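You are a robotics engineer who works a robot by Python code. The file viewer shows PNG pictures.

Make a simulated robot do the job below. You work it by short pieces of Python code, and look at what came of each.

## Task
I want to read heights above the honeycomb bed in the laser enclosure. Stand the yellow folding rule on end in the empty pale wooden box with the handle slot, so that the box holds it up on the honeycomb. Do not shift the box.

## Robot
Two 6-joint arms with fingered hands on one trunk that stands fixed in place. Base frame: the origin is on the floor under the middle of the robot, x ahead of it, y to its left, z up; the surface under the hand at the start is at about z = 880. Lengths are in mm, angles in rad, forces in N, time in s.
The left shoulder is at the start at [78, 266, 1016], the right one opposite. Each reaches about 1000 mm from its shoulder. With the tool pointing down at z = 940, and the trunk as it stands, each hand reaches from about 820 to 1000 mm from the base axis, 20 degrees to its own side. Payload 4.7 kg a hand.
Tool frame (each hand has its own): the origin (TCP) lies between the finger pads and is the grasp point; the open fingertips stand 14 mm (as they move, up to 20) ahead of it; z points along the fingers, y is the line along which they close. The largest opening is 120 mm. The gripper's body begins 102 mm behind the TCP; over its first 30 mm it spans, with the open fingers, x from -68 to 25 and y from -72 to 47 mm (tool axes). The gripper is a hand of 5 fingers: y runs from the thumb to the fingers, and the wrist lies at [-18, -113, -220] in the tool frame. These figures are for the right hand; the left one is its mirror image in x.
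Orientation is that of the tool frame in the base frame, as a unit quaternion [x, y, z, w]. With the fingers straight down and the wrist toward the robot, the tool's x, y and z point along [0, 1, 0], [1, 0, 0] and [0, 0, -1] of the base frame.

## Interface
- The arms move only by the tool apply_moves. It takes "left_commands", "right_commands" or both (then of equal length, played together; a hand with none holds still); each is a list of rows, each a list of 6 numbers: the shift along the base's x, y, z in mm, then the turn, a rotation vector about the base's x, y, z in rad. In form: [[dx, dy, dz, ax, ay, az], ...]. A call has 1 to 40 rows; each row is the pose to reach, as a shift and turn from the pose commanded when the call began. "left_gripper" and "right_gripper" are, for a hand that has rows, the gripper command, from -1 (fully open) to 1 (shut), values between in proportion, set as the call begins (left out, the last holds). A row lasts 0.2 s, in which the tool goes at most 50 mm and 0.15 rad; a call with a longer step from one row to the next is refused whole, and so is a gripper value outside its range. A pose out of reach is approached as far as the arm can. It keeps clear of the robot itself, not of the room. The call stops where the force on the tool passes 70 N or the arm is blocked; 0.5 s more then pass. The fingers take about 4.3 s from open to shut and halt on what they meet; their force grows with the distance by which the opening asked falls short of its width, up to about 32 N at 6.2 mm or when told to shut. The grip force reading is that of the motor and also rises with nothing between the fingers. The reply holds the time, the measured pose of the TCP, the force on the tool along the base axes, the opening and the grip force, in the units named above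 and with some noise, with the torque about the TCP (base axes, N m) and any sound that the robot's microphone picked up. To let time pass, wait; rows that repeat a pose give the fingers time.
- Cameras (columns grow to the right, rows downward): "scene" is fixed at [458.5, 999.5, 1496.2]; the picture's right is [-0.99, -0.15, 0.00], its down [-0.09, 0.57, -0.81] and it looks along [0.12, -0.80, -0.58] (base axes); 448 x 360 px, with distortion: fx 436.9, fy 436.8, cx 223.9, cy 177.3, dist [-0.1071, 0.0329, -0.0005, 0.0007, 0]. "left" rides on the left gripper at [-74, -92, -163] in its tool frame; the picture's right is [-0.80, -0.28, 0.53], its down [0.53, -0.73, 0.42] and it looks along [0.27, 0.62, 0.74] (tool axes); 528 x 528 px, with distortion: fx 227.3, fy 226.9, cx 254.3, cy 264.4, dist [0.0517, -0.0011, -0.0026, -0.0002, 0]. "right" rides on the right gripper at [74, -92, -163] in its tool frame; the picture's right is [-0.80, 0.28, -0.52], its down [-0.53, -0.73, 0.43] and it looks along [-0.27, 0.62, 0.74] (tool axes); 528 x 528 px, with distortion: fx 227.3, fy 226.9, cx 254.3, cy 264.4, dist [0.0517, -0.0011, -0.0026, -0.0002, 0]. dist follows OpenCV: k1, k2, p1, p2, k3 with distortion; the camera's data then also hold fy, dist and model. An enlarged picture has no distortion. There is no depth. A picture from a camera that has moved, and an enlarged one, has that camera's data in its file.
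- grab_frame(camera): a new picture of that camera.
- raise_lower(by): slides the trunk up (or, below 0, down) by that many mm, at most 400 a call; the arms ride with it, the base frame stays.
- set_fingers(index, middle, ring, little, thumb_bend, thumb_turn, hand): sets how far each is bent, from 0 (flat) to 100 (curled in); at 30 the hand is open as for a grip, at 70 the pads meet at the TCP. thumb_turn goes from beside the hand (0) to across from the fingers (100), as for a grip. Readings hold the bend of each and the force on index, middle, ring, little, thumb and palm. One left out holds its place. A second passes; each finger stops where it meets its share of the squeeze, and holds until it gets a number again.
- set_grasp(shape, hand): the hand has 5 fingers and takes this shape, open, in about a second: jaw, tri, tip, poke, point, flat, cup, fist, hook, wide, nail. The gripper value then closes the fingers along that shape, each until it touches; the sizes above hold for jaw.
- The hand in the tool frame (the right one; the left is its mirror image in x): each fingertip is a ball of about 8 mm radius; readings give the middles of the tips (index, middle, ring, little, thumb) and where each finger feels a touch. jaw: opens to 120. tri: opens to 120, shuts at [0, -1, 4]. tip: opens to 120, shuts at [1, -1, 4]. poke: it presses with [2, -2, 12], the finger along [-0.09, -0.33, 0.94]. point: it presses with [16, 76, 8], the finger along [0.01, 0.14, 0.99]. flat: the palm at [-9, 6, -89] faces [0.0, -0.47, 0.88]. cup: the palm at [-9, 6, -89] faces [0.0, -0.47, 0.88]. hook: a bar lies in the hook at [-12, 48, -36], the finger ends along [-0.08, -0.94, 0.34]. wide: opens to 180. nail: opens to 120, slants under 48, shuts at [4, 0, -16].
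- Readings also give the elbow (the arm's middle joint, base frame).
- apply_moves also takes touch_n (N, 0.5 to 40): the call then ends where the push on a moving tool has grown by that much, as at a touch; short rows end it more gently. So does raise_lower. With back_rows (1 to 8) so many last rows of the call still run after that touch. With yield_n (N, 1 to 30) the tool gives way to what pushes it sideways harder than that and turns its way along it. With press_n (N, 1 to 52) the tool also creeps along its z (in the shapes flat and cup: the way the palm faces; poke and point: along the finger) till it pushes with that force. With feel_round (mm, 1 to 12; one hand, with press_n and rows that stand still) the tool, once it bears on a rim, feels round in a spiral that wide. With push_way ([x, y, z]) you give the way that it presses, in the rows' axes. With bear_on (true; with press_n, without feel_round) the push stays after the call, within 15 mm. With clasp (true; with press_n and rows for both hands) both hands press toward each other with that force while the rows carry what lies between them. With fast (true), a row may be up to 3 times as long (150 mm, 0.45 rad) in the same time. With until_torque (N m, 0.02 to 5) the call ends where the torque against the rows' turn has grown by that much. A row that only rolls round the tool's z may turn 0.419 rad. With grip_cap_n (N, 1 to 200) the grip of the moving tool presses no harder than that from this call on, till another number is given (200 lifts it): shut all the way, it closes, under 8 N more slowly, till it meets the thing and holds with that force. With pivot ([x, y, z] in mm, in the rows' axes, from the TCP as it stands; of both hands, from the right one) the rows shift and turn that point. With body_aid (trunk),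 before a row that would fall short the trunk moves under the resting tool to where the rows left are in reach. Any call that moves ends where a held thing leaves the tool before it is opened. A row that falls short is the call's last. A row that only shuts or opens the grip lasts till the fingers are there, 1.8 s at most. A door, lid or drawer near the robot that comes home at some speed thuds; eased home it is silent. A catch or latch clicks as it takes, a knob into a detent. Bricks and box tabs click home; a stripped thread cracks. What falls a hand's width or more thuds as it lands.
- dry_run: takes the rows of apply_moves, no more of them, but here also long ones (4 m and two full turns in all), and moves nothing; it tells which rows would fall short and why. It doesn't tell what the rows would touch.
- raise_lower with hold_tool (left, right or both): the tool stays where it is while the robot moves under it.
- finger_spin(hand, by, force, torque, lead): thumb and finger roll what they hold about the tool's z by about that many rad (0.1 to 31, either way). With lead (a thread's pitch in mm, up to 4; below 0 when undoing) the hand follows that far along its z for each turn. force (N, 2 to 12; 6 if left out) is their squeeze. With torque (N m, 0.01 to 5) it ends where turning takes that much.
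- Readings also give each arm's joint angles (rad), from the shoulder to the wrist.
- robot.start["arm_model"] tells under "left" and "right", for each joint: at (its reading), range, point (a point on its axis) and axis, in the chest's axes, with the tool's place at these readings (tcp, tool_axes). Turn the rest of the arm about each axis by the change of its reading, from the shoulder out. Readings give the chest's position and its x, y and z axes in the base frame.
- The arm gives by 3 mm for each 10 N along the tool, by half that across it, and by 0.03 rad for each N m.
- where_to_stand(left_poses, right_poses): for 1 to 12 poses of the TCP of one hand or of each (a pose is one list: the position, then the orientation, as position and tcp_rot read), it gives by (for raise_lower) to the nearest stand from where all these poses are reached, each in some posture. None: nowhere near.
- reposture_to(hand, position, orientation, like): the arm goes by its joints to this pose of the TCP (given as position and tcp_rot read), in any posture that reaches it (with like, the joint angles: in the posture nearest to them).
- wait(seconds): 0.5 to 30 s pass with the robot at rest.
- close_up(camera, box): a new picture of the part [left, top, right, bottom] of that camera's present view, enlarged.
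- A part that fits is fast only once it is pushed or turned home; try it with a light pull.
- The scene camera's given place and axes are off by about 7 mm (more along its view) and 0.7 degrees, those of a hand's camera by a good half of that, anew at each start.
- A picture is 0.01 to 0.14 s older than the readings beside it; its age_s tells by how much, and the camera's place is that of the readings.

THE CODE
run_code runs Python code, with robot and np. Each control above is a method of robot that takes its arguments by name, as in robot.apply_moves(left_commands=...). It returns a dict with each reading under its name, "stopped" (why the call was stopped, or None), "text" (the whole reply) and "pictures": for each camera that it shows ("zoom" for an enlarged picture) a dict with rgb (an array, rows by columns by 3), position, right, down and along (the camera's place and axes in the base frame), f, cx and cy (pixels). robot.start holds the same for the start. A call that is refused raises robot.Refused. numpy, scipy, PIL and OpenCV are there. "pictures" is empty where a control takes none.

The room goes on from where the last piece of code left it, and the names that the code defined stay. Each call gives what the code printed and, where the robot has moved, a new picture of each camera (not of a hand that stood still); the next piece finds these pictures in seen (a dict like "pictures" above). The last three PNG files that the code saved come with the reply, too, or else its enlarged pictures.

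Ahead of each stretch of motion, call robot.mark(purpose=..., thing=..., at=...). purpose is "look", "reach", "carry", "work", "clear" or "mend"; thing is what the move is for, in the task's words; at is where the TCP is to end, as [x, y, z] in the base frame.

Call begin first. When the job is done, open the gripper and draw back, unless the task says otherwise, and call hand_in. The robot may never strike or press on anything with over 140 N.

Request:
begin()

```text
The code runs in /workdir/runs/start0.
t: 0.0
left_position: [478.0, 538.0, 1152.7]
left_tcp_rot: [0.707, 0.707, -0.001, 0.0]
left_force: [0.1, -0.5, -0.4]
left_wrist_torque: [0.03, -0.01, 0.04]
left_finger_gap: 119.8
left_gripper_force: 0.0
left_shape: jaw
left_bend: [30.0, 30.0, 30.0, 30.0, 30.0, 97.0]
left_finger forces: [0.1, 0.0, 0.0, 0.0, 0.0, 0.0]
left_fingertips: [[-7.8, 68.4, 3.4], [13.0, 68.3, 5.3], [33.6, 69.4, 0.0], [51.2, 67.3, -21.6], [-0.6, -68.8, 2.9]]
left_joint angles: [0.384, 2.211, 0.0, 1.745, 2.107, -1.199, 0.272]
left_elbow: [57.9, 609.8, 1270.6]
right_position: [700.9, 112.3, 1232.8]
right_tcp_rot: [0.707, 0.707, -0.001, 0.001]
right_force: [0.2, 0.7, -0.1]
right_wrist_torque: [-0.03, 0.02, -0.01]
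right_finger_gap: 119.4
right_gripper_force: 0.1
right_shape: jaw
right_bend: [30.0, 30.0, 30.0, 30.0, 30.0, 97.0]
right_finger forces: [0.0, 0.0, 0.0, 0.0, 0.0, 0.1]
right_fingertips: [[6.5, 67.5, 3.8], [-12.7, 68.2, 4.3], [-32.4, 68.5, 0.5], [-50.8, 66.5, -21.8], [0.8, -69.4, 2.7]]
right_joint angles: [2.04, -0.009, 0.0, 0.707, 0.185, -2.007, 0.571]
right_elbow: [437.3, -73.0, 1209.3]
trunk travel left (down, up): [-491.0, 449.0]
chest position: [3.5, 3.4, 1013.5]
chest axes: [[1.0, -0.0002, -0.0036], [0.0002, 1.0, -0.0029], [0.0036, 0.0029, 1.0]]
at 0 s; pictures: scene, right, left
```

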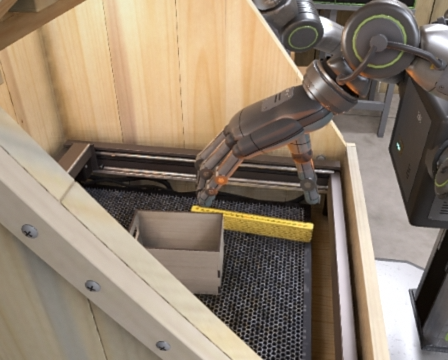

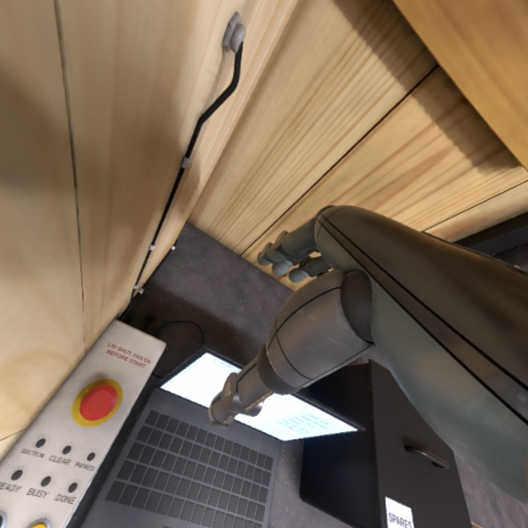

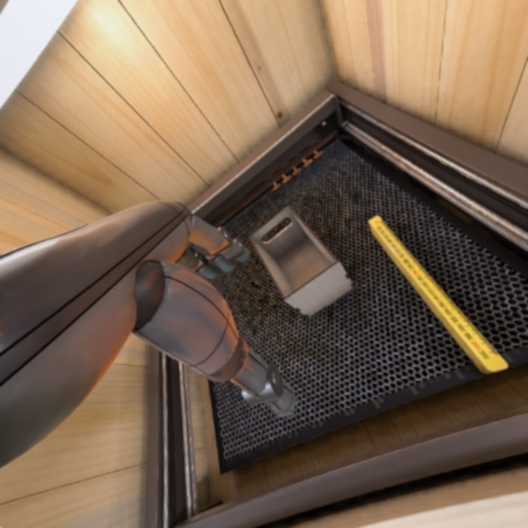

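```python
import numpy as np, cv2
from PIL import Image
S=robot.start
print(S.keys())
for k,p in S['pictures'].items():
    print(k,{a:(b if a!='rgb' else b.shape) for a,b in p.items()})
print(S['arm_model'])
def save(p,name,s=1):
    im=Image.fromarray(np.asarray(p['rgb']).astype(np.uint8))
    if s!=1: im=im.resize((int(im.width*s),int(im.height*s)),Image.BICUBIC)
    im.save(name)
save(S['pictures']['scene'],'s0.png',2.5)
save(S['pictures']['left'],'l0.png',2)
z=robot.close_up(camera='scene',box=[110,160,330,330])
print(z['text']); p=z['pictures']['zoom']; print({a:(b if a!='rgb' else b.shape) for a,b in p.items()})
zs0=p
save(p,'zs0.png')
```

```text
dict_keys(['stopped', 'text', 't', 'left_position', 'left_tcp_rot', 'left_force', 'left_wrist_torque', 'left_finger_gap', 'left_gripper_force', 'left_shape', 'left_bend', 'left_finger forces', 'left_fingertips', 'left_joint angles', 'left_elbow', 'right_position', 'right_tcp_rot', 'right_force', 'right_wrist_torque', 'right_finger_gap', 'right_gripper_force', 'right_shape', 'right_bend', 'right_finger forces', 'right_fingertips', 'right_joint angles', 'right_elbow', 'trunk travel left (down, up)', 'chest position', 'chest axes', 'pictures', 'arm_model'])
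scene {'position': array([ 458.5,  999.5, 1496.2]), 'right': array([-0.989 , -0.1477,  0.    ]), 'down': array([-0.0858,  0.5747, -0.8138]), 'along': array([ 0.1202, -0.8049, -0.5811]), 'f': 436.9, 'cx': 223.9, 'cy': 177.3, 'fy': 436.8, 'dist': array([-0.1071,  0.0329, -0.0005,  0.0007,  0.    ]), 'model': 'radial', 'age_s': 0.1, 'rgb': (360, 448, 3)}
right {'position': array([ 609. ,  186.1, 1396.5]), 'right': array([ 0.2798, -0.8031,  0.526 ]), 'down': array([-0.733 , -0.5326, -0.4231]), 'along': array([ 0.6201, -0.2672, -0.7377]), 'f': 227.3, 'cx': 254.3, 'cy': 264.4, 'fy': 226.9, 'dist': array([ 0.0517, -0.0011, -0.0026, -0.0002,  0.    ]), 'model': 'radial', 'age_s': 0.052, 'rgb': (528, 528, 3)}
left {'position': array([ 388.3,  463.5, 1315. ]), 'right': array([-0.2812, -0.805 , -0.5225]), 'down': array([-0.7323,  0.5319, -0.4253]), 'along': array([ 0.6202,  0.263 , -0.739 ]), 'f': 227.3, 'cx': 254.3, 'cy': 264.4, 'fy': 226.9, 'dist': array([ 0.0517, -0.0011, -0.0026, -0.0002,  0.    ]), 'model': 'radial', 'age_s': 0.049, 'rgb': (528, 528, 3)}
{'left': {'at': [0.38415, 2.21098, 0.0, 1.74568, 2.10696, -1.19974, 0.27157], 'range': [[-1.15192, 2.96706], [-0.40143, 2.56563], [0.0, 0.0], [0.03491, 2.51327], [-2.86234, 2.86234], [-2.00713, 2.00713], [-3.00197, 3.00197]], 'point': [[66.4, 188.4, 1.1], [74.7, 263.4, 2.9], [58.5, 366.9, 76.7], [50.5, 604.6, 260.5], [149.1, 603.6, 307.5], [356.1, 548.0, 364.1], [389.5, 548.2, 320.4]], 'axis': [[0.0011, -0.9545, -0.2983], [0.9258, -0.1118, 0.361], [0.0, 0.0, 0.0], [0.3559, 0.5791, -0.7335], [-0.9338, 0.2506, -0.2552], [-0.2128, -0.9627, -0.1668], [-0.6066, -0.0037, 0.795]], 'slides': [False, False, False, False, False, False, False], 'tcp': [470.9, 531.1, 144.4], 'tool_axes': [[-0.0004, 1.0, 0.0043], [1.0, 0.0004, 0.006], [0.006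, 0.0043, -1.0]]}, 'right': {'at': [2.03942, -0.00838, 0.0, 0.70721, 0.18466, -2.00713, 0.57125], 'range': [[-1.15192, 2.96706], [-0.40143, 2.56563], [0.0, 0.0], [0.03491, 2.51327], [-2.86234, 2.86234], [-2.00713, 2.00713], [-3.00197, 3.00197]], 'point': [[66.4, -194.2, 0.0], [86.2, -260.3, 30.9], [194.9, -206.9, 72.6], [433.9, -74.1, 197.5], [499.5, -21.1, 266.9], [577.1, 86.7, 444.5], [610.4, 86.9, 400.8]], 'axis': [[-0.001, -0.9562, 0.2928], [0.4547, -0.2612, -0.8515], [0.0, 0.0, 0.0], [0.2693, -0.871, 0.411], [0.3499, 0.4861, 0.8008], [0.4295, -0.843, 0.324], [0.6067, 0.0035, -0.795]], 'slides': [False, False, False, False, False, False, False], 'tcp': [691.8, 105.6, 225.0], 'tool_axes': [[0.0004, 1.0, 0.0047], [1.0, -0.0004, 0.0061], [0.0061, 0.0047, -1.0]]}}
2.00 times; it has an f, cx and cy of its own
{'position': array([ 458.5,  999.5, 1496.2]), 'right': array([-0.989 , -0.1477,  0.    ]), 'down': array([-0.0858,  0.5747, -0.8138]), 'along': array([ 0.1202, -0.8049, -0.5811]), 'f': 872.0, 'cx': 232.2, 'cy': 40.9, 'age_s': 0.1, 'rgb': (358, 448, 3)}
at 0 s; pictures: s0.png, l0.png, zs0.png
```

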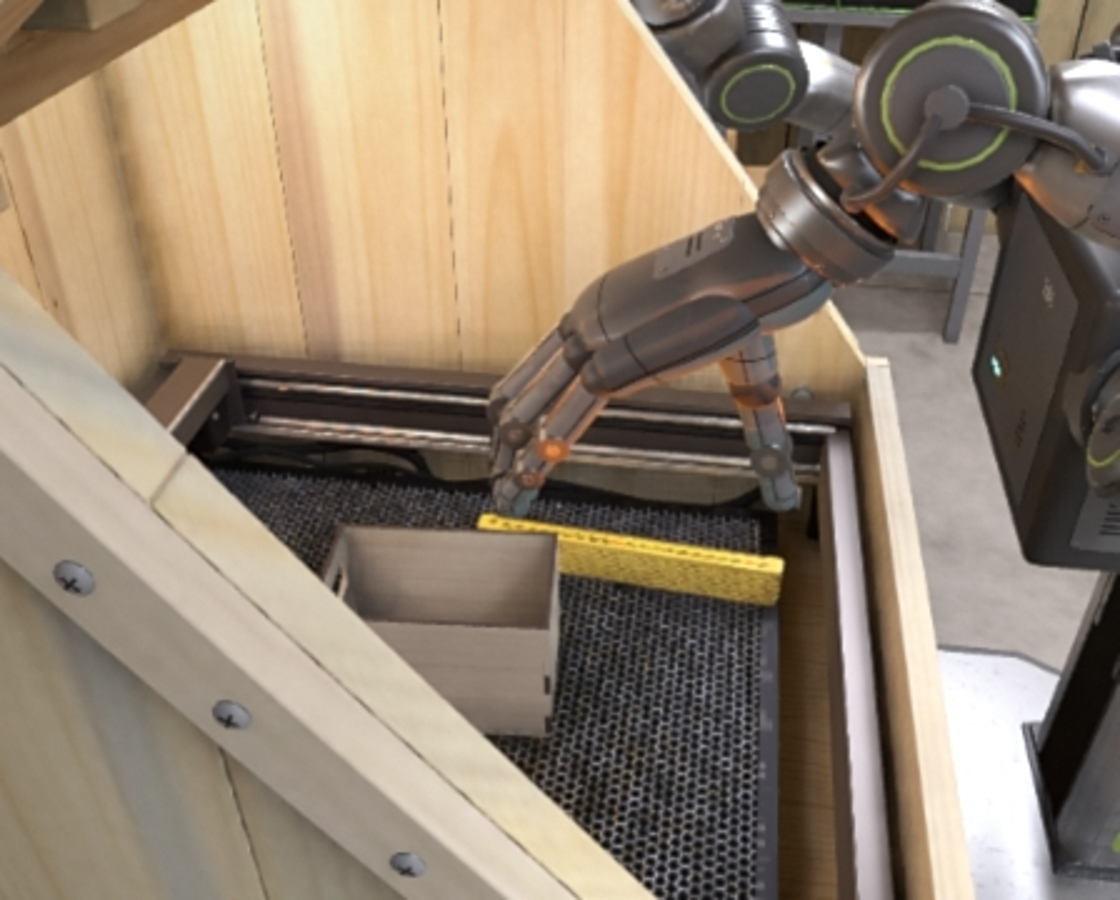

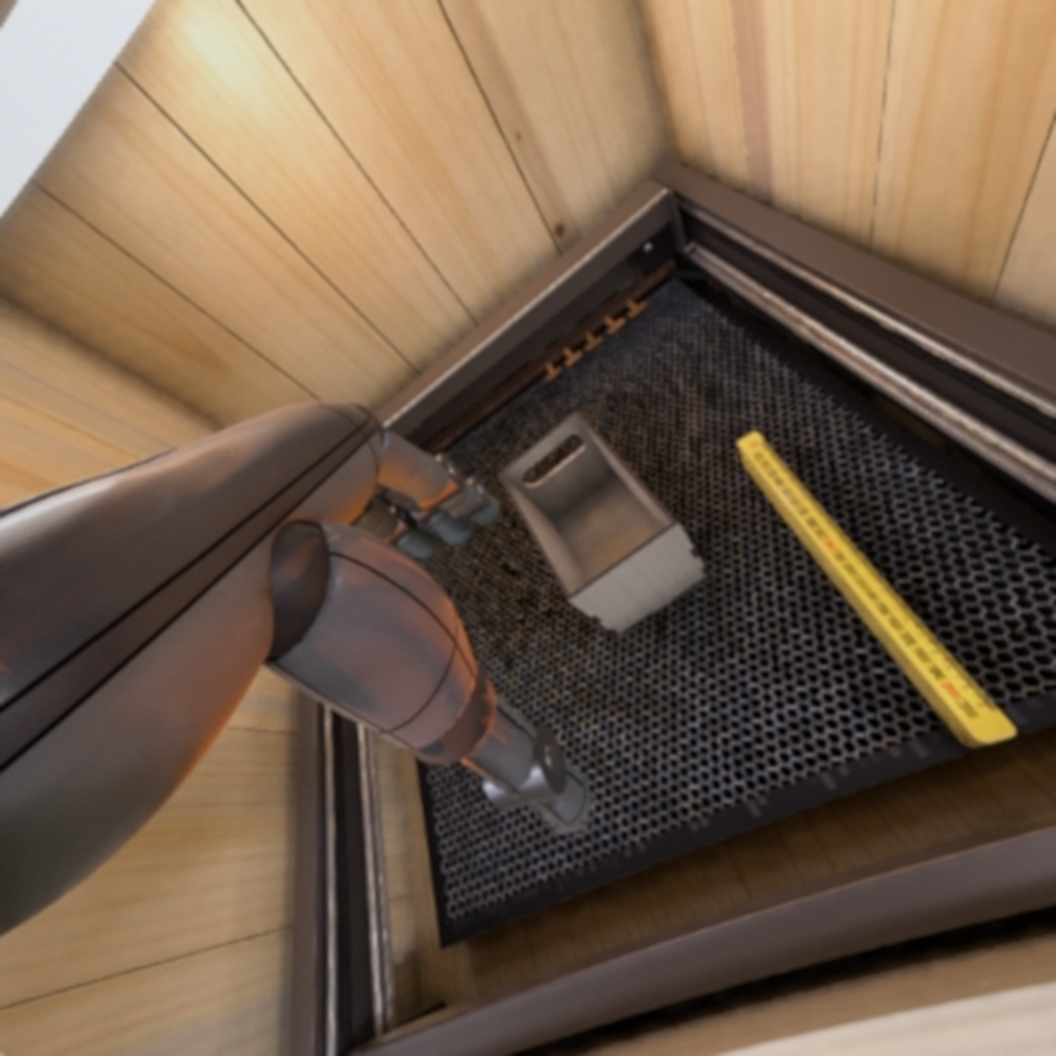

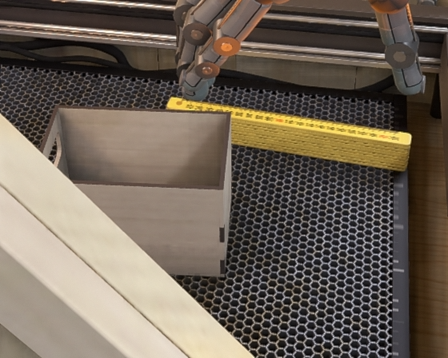

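```python
def cu(cam,box,name,s=2):
    z=robot.close_up(camera=cam,box=box); p=z['pictures']['zoom']; save(p,name,s); print(name,p['rgb'].shape,p['f'],p['cx'],p['cy'],p['position'],p['along']); return p
zs_box=cu('scene',[120,200,240,300],'a.png')
zs_rule=cu('scene',[185,180,325,280],'b.png')
zl_box=cu('left',[240,195,370,325],'c.png')
```

```text
a.png (358, 448, 3) 1535.8 380.8 -79.8 [ 458.5  999.5 1496.2] [ 0.1202 -0.8049 -0.5811]
b.png (358, 448, 3) 1384.3 124.0 10.2 [ 458.5  999.5 1496.2] [ 0.1202 -0.8049 -0.5811]
c.png (528, 528, 3) 925.9 60.4 281.0 [ 388.3  463.5 1315. ] [ 0.6202  0.263  -0.739 ]
at 0 s; pictures: a.png, b.png, c.png
```

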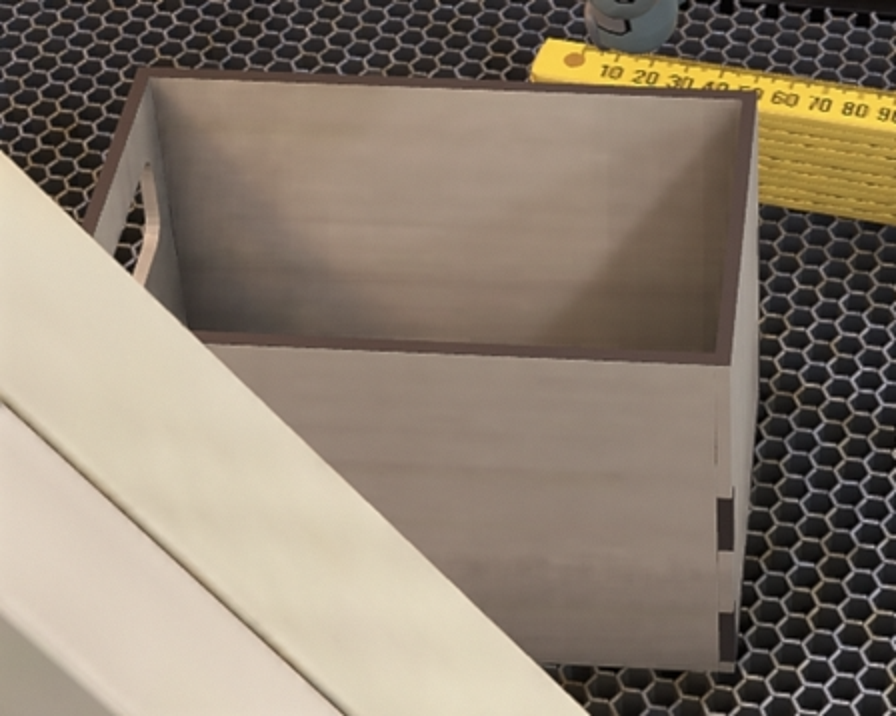

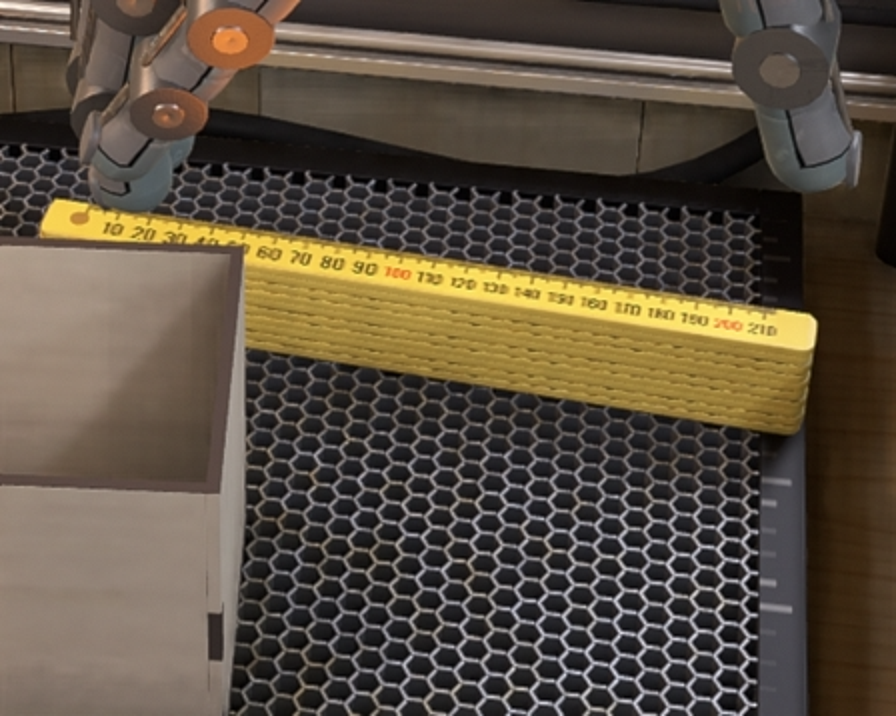

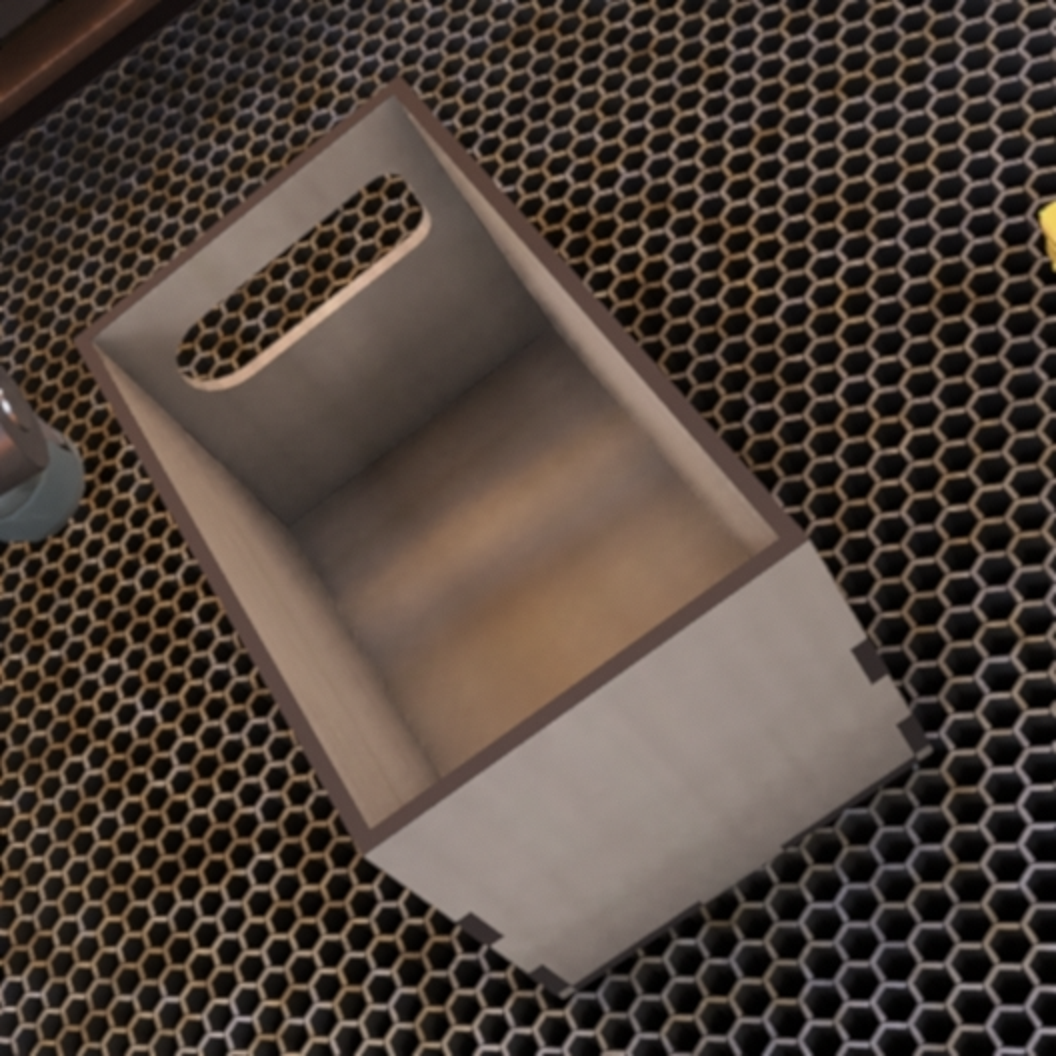

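```python
zl_rule=cu('left',[345,200,528,383],'a.png')
zl_r1=cu('left',[345,195,425,275],'b.png')
zl_r2=cu('left',[440,305,528,393],'c.png')
```

```text
a.png (528, 528, 3) 665.1 -230.7 185.8 [ 388.3  463.5 1315. ] [ 0.6202  0.263  -0.739 ]
b.png (528, 528, 3) 1516.9 -589.5 456.7 [ 388.3  463.5 1315. ] [ 0.6202  0.263  -0.739 ]
c.png (528, 528, 3) 1411.1 -1081.6 -242.0 [ 388.3  463.5 1315. ] [ 0.6202  0.263  -0.739 ]
at 0 s; pictures: a.png, b.png, c.png
```

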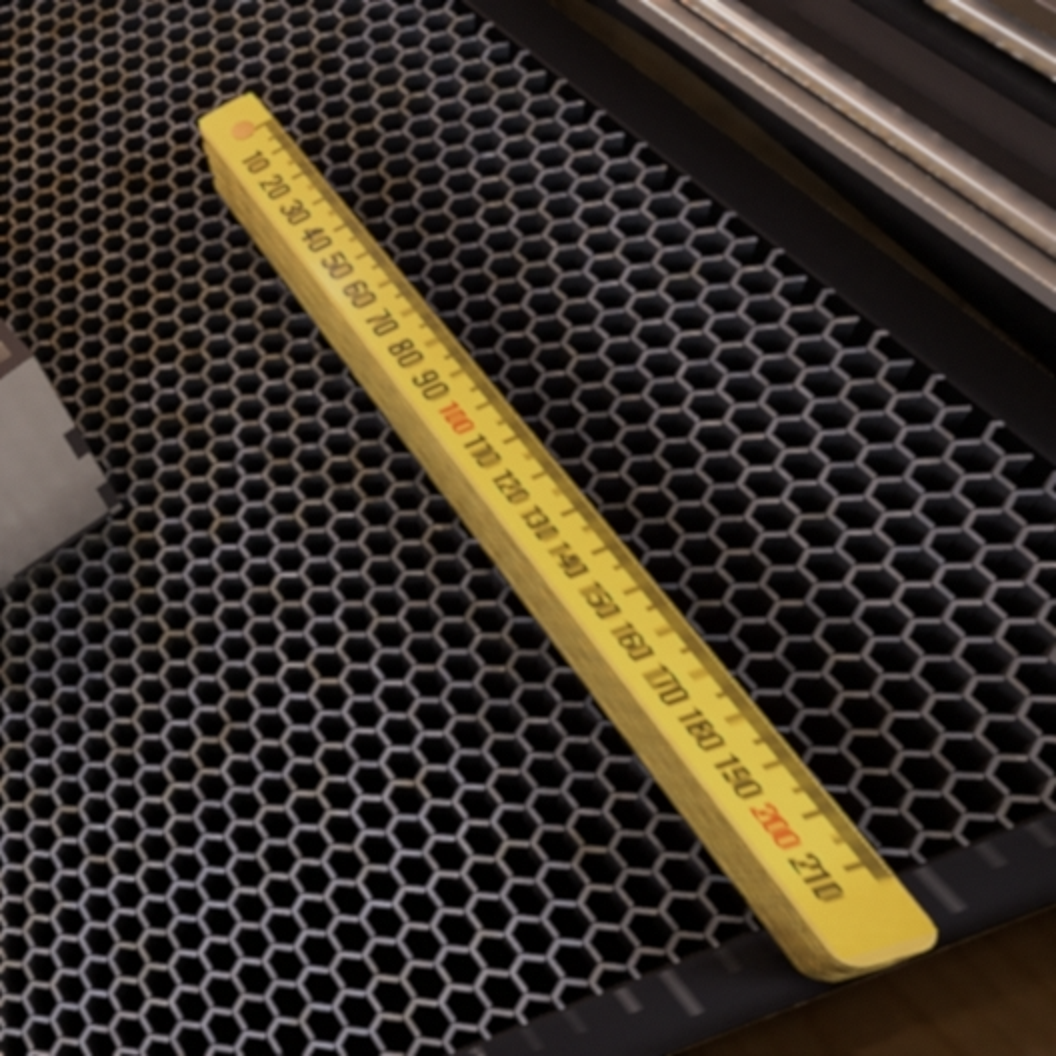

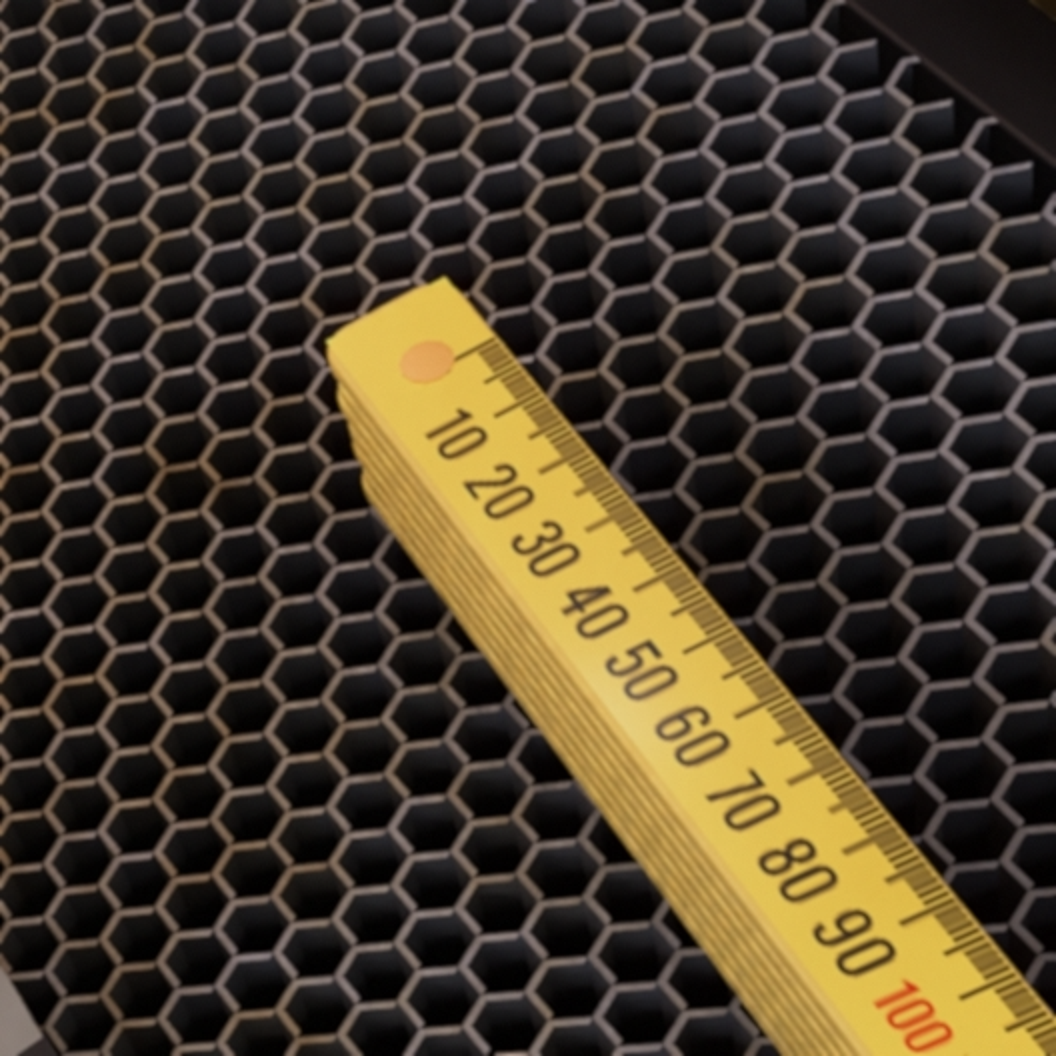

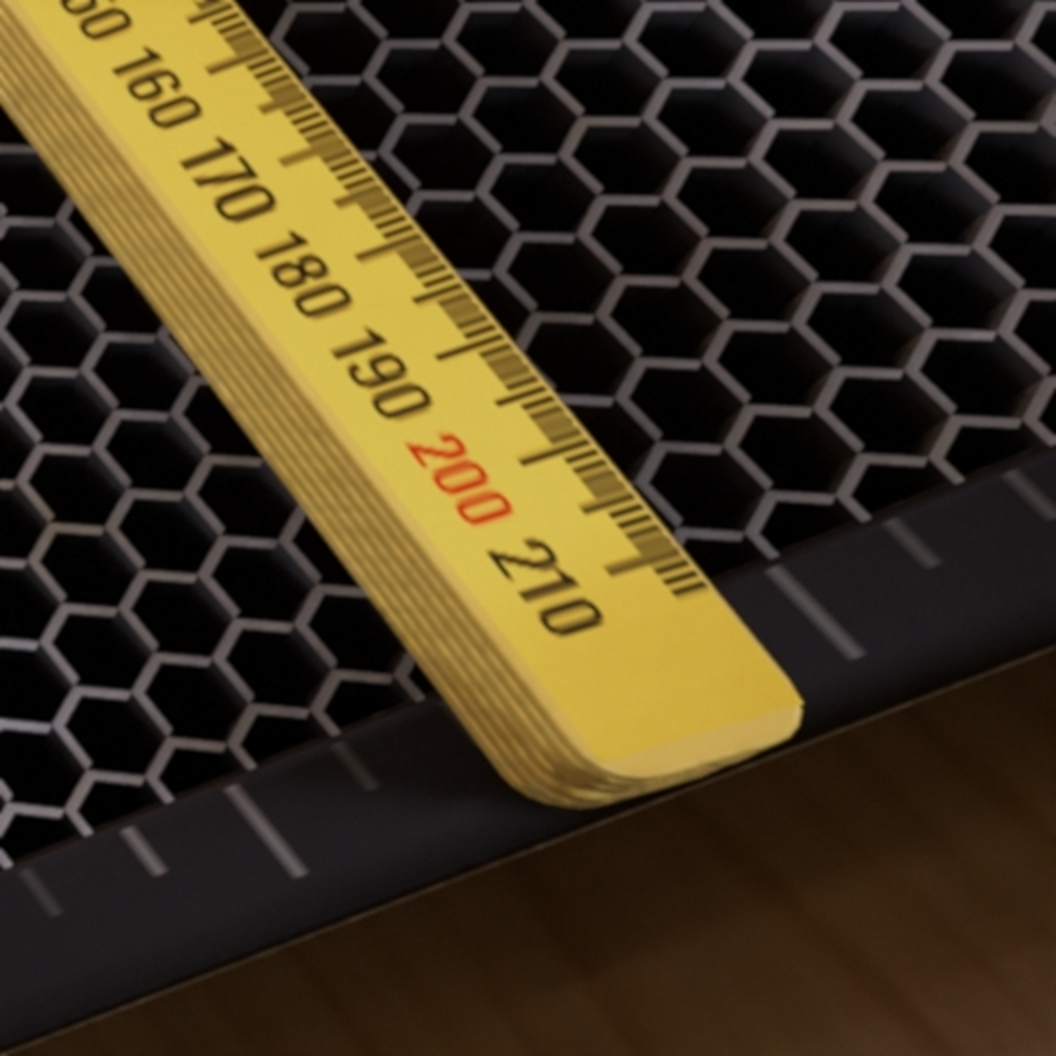

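```python
def ray(p,u,v,s=1):
    u=(u+0.5)/s-0.5; v=(v+0.5)/s-0.5
    fy=p.get('fy',p['f'])
    if 'dist' in p and p['dist'] is not None:
        K=np.array([[p['f'],0,p['cx']],[0,fy,p['cy']],[0,0,1]])
        x,y=cv2.undistortPointsIter(np.array([[[u,v]]],float),K,np.array(p['dist'],float),None,None,(3,100,1e-9))[0,0]
    else: x=(u-p['cx'])/p['f']; y=(v-p['cy'])/fy
    d=x*np.array(p['right'])+y*np.array(p['down'])+np.array(p['along'])
    return np.array(p['position'],float),d/np.linalg.norm(d)
def tri(*rs):
    A=np.zeros((3,3));b=np.zeros(3)
    for o,d in rs:
        M=np.eye(3)-np.outer(d,d);A+=M;b+=M@o
    x=np.linalg.solve(A,b)
    return x,[round(float(np.linalg.norm(np.cross(x-o,d))),1) for o,d in rs]
def onz(r,z):
    o,d=r; return o+d*(z-o[2])/d[2]
def proj(p,X,s=1):
    X=np.atleast_2d(X)-np.array(p['position'])
    c=np.stack([X@np.array(p['right']),X@np.array(p['down']),X@np.array(p['along'])],1)
    K=np.array([[p['f'],0,p['cx']],[0,p.get('fy',p['f']),p['cy']],[0,0,1]])
    d=np.array(p['dist'],float) if 'dist' in p else np.zeros(5)
    uv=cv2.projectPoints(c,np.zeros(3),np.zeros(3),K,d)[0][:,0]
    return (uv+0.5)*s-0.5
np.set_printoptions(precision=3,suppress=True,linewidth=150)
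pairs={
'box far-right top':(ray(zs_box,138,68,2),ray(zl_box,399,77,2)),
'box near-right top':(ray(zs_box,757,91,2),ray(zl_box,806,538,2)),
'box near-left top':(ray(zs_box,730,365,2),ray(zl_box,364,855,2)),
'box near-left bot':(ray(zs_box,735,672,2),ray(zl_box,565,997,2)),
'rivet':(ray(zs_rule,80,217,2),ray(zl_r1,427,362,2)),
'rule far right':(ray(zs_rule,55,199,2),ray(zl_r1,445,277,2)),
'rule 100':(ray(zs_rule,397,273,2),ray(zl_rule,456,417,2)),
'rule 200':(ray(zs_rule,728,324,2),ray(zl_r2,460,480,2)),
'rule near right':(ray(zs_rule,814,314,2),ray(zl_r2,802,703,2)),
'rule near left':(ray(zs_rule,810,349,2),ray(zl_r2,606,768,2)),
'rule near left bot':(ray(zs_rule,795,435,2),ray(zl_r2,535,802,2)),
}
P={}
for k,v in pairs.items():
    P[k],e=tri(*v); print(k,P[k],e)
```

```text
box far-right top [ 689.873  466.012 1033.216] [4.2, 4.2]
box near-right top [ 544.687  452.011 1031.519] [4.1, 4.1]
box near-left top [ 536.328  542.246 1031.582] [3.2, 3.2]
box near-left bot [536.157 541.529 932.027] [3.4, 3.4]
rivet [607.157 369.399 967.198] [4.7, 4.7]
rule far right [616.587 361.093 966.538] [4.8, 4.8]
rule 100 [510.613 378.63  963.871] [4.2, 4.2]
rule 200 [413.288 385.757 961.185] [3.2, 3.2]
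rule near right [388.958 377.362 960.674] [3.5, 3.5]
rule near left [389.993 392.388 960.303] [3.2, 3.2]
rule near left bot [390.193 392.271 926.276] [3.0, 3.0]
at 0 s; pictures: none, as the robot has not moved
```

```python
from scipy.spatial.transform import Rotation as Rot
from PIL import ImageDraw
def tips(r,h='left'):
    R=Rot.from_quat(r[h+'_tcp_rot']).as_matrix(); return np.array(r[h+'_position'])+np.array(r[h+'_fingertips'])@R.T
def overlay(p,pts,name,s=2,rad=None,lines=None):
    im=Image.fromarray(np.asarray(p['rgb']).astype(np.uint8)); im=im.resize((int(im.width*s),int(im.height*s)),Image.BICUBIC)
    d=ImageDraw.Draw(im)
    if pts is not None:
      for X,(u,v) in zip(pts,proj(p,pts,s)):
        d.ellipse([u-2,v-2,u+2,v+2],fill=(255,0,0))
        if rad:
            r=rad*p['f']*s/((X-p['position'])@p['along']); d.ellipse([u-r,v-r,u+r,v+r],outline=(0,255,0))
    for a,b in (lines or []):
        q=proj(p,np.linspace(a,b,12),s); d.line([tuple(x) for x in q],fill=(0,255,255))
    im.save(name)
T0=tips(S); print(T0)
zs_f=robot.close_up(camera='scene',box=[185,130,330,230])['pictures']['zoom']
zl_f=robot.close_up(camera='left',box=[150,230,350,430])['pictures']['zoom']
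overlay(zs_f,T0,'a.png',2.5,8); overlay(zl_f,T0,'b.png',2,8)
save(S['pictures']['right'],'c.png',2)
```

```text
[[ 546.395  530.195 1149.214]
 [ 546.292  550.992 1147.285]
 [ 547.4    571.6   1152.554]
 [ 545.33   589.23  1174.132]
 [ 409.196  537.396 1149.898]]
at 0 s; pictures: a.png, b.png, c.png
```

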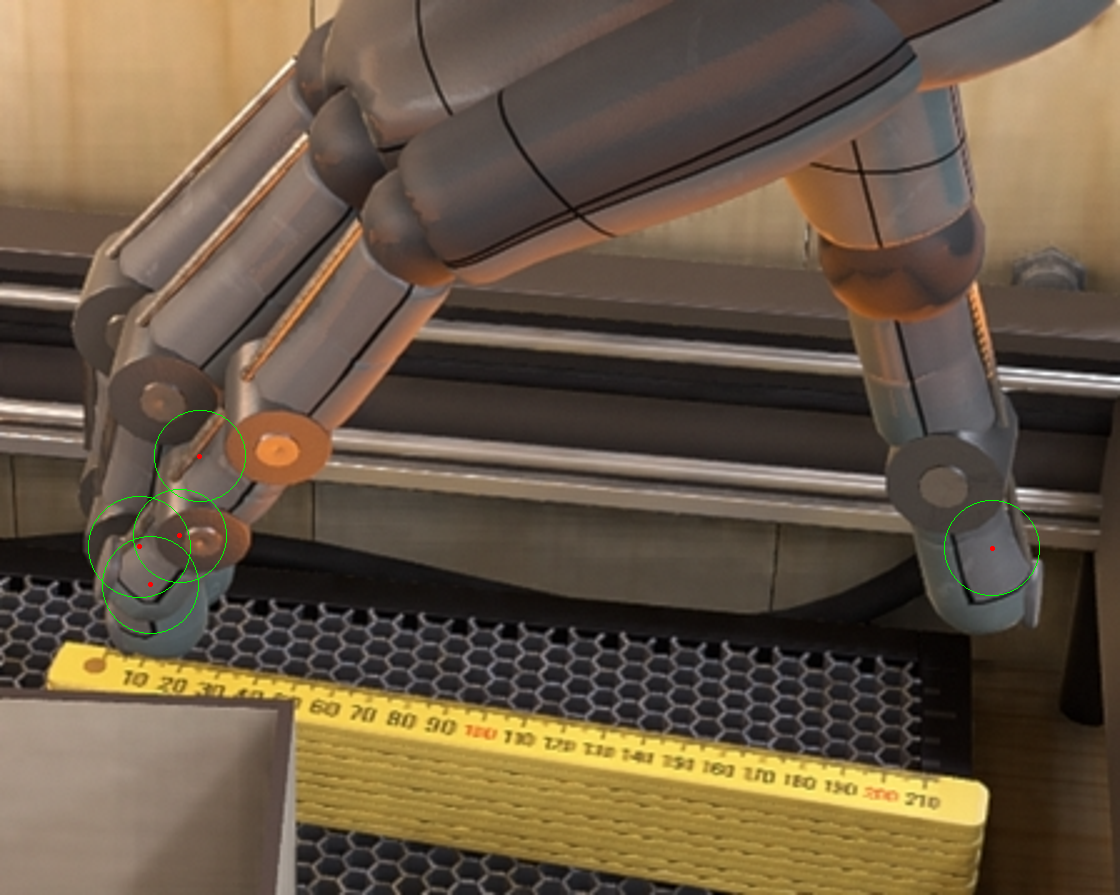

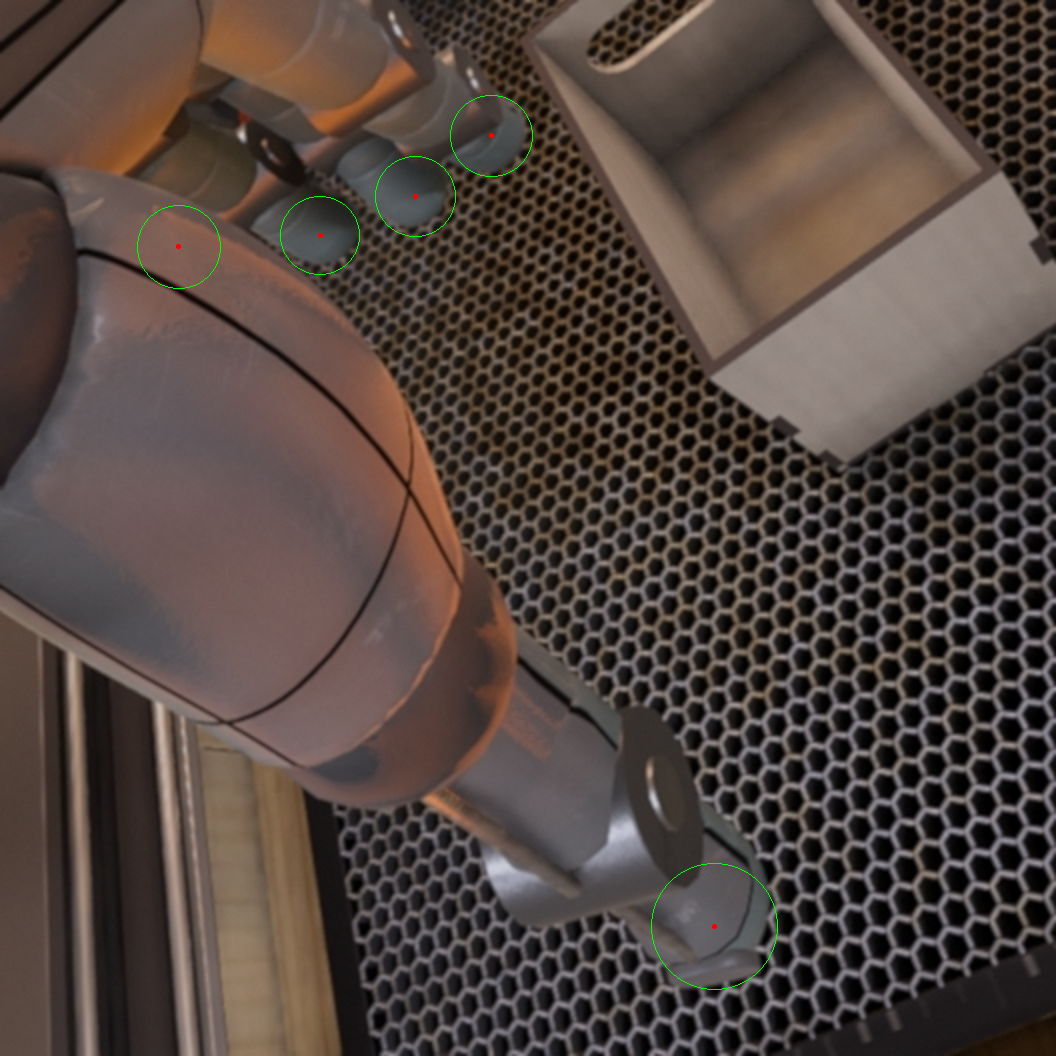

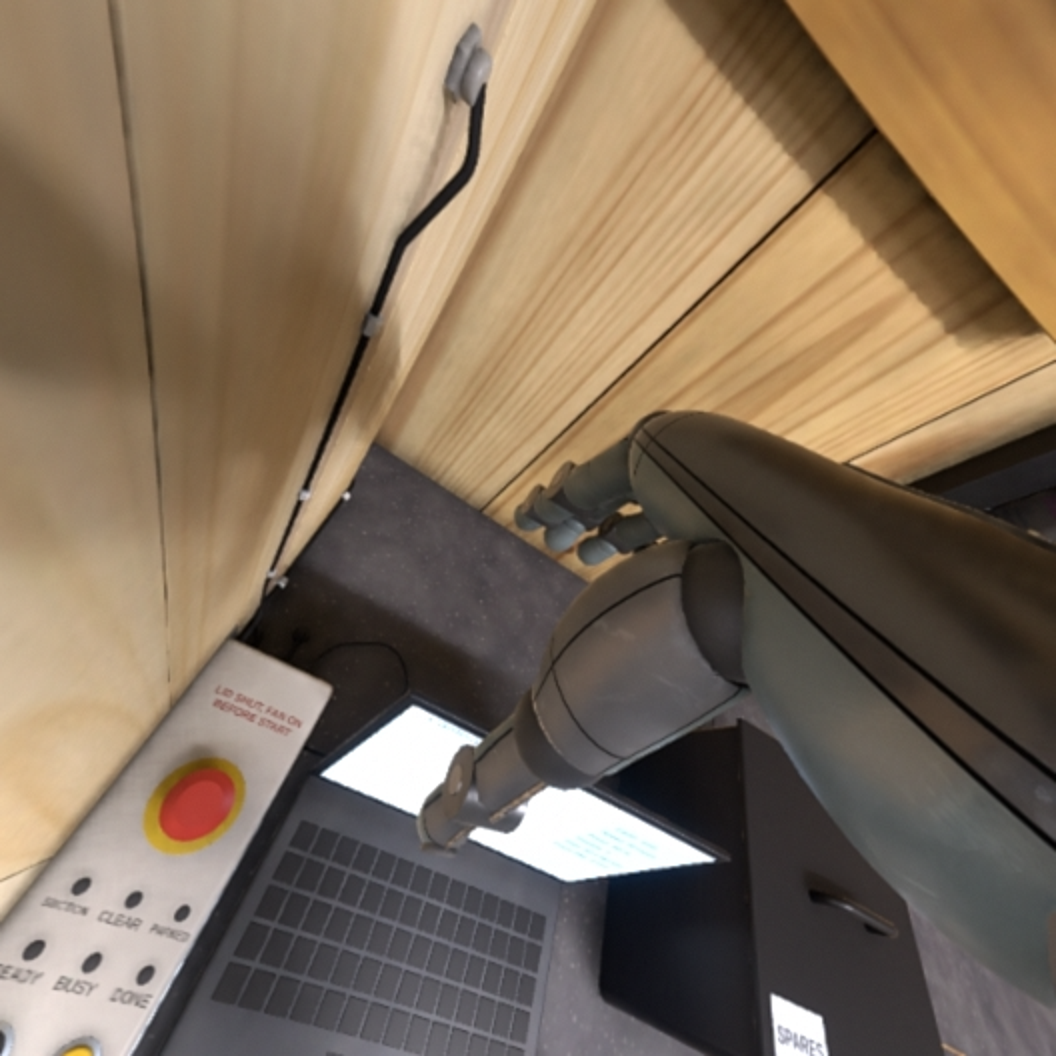

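```python
zs_c=cu('scene',[40,100,160,200],'a.png')
zl_c=cu('left',[270,60,400,190],'b.png')
zs_d=cu('scene',[280,110,400,230],'c.png')
```

```text
a.png (358, 448, 3) 1531.8 666.1 277.0 [ 458.5  999.5 1496.2] [ 0.12  -0.805 -0.581]
b.png (528, 528, 3) 946.1 -63.0 822.3 [ 388.3  463.5 1315. ] [ 0.62   0.263 -0.739]
c.png (358, 448, 3) 1281.0 -121.4 200.9 [ 458.5  999.5 1496.2] [ 0.12  -0.805 -0.581]
at 0 s; pictures: a.png, b.png, c.png
```

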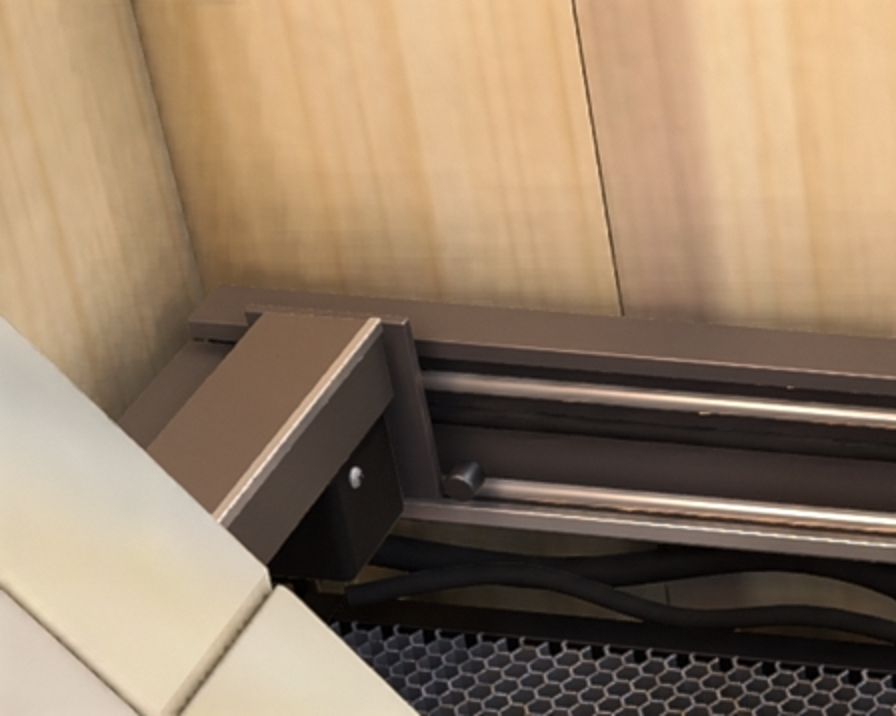

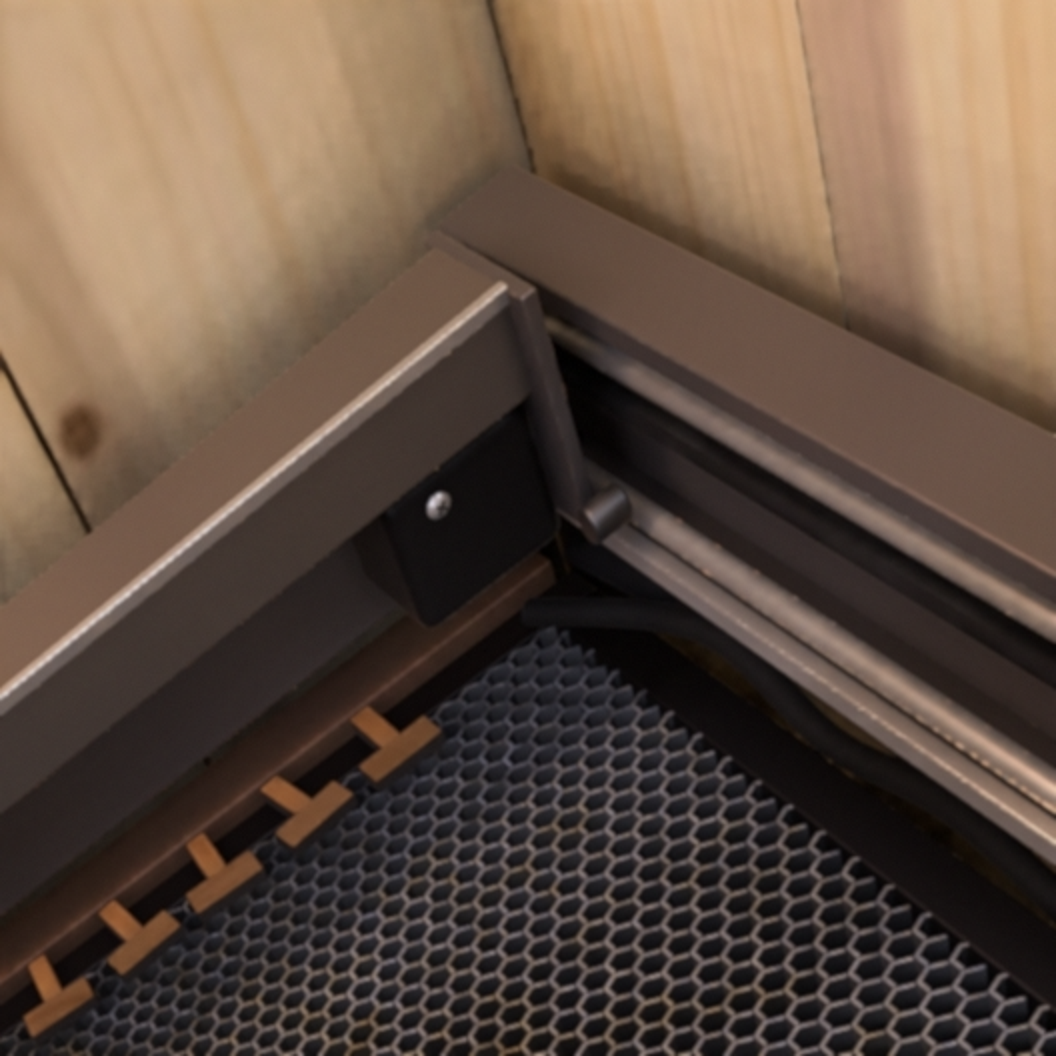

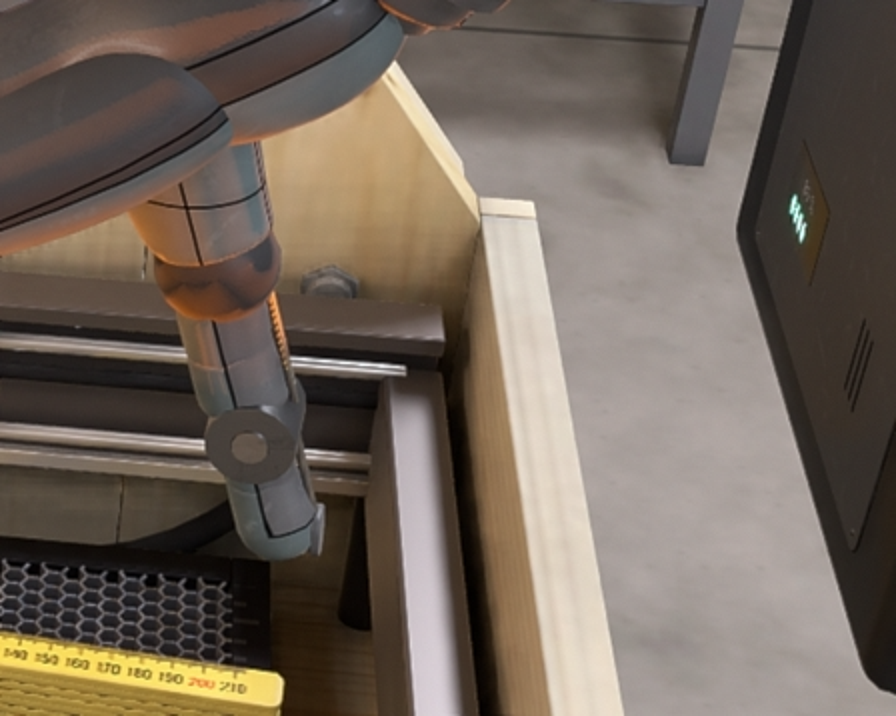

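```python
zs_e=cu('scene',[0,0,200,160],'a.png')
zl_e=cu('left',[0,0,260,260],'b.png')
zs_g=cu('scene',[230,0,448,170],'c.png',2.5)
```

```text
a.png (358, 448, 3) 930.8 498.8 394.9 [ 458.5  999.5 1496.2] [ 0.12  -0.805 -0.581]
b.png (528, 528, 3) 487.4 515.7 533.6 [ 388.3  463.5 1315. ] [ 0.62   0.263 -0.739]
c.png (358, 448, 3) 860.2 -12.1 368.4 [ 458.5  999.5 1496.2] [ 0.12  -0.805 -0.581]
at 0 s; pictures: a.png, b.png, c.png
```

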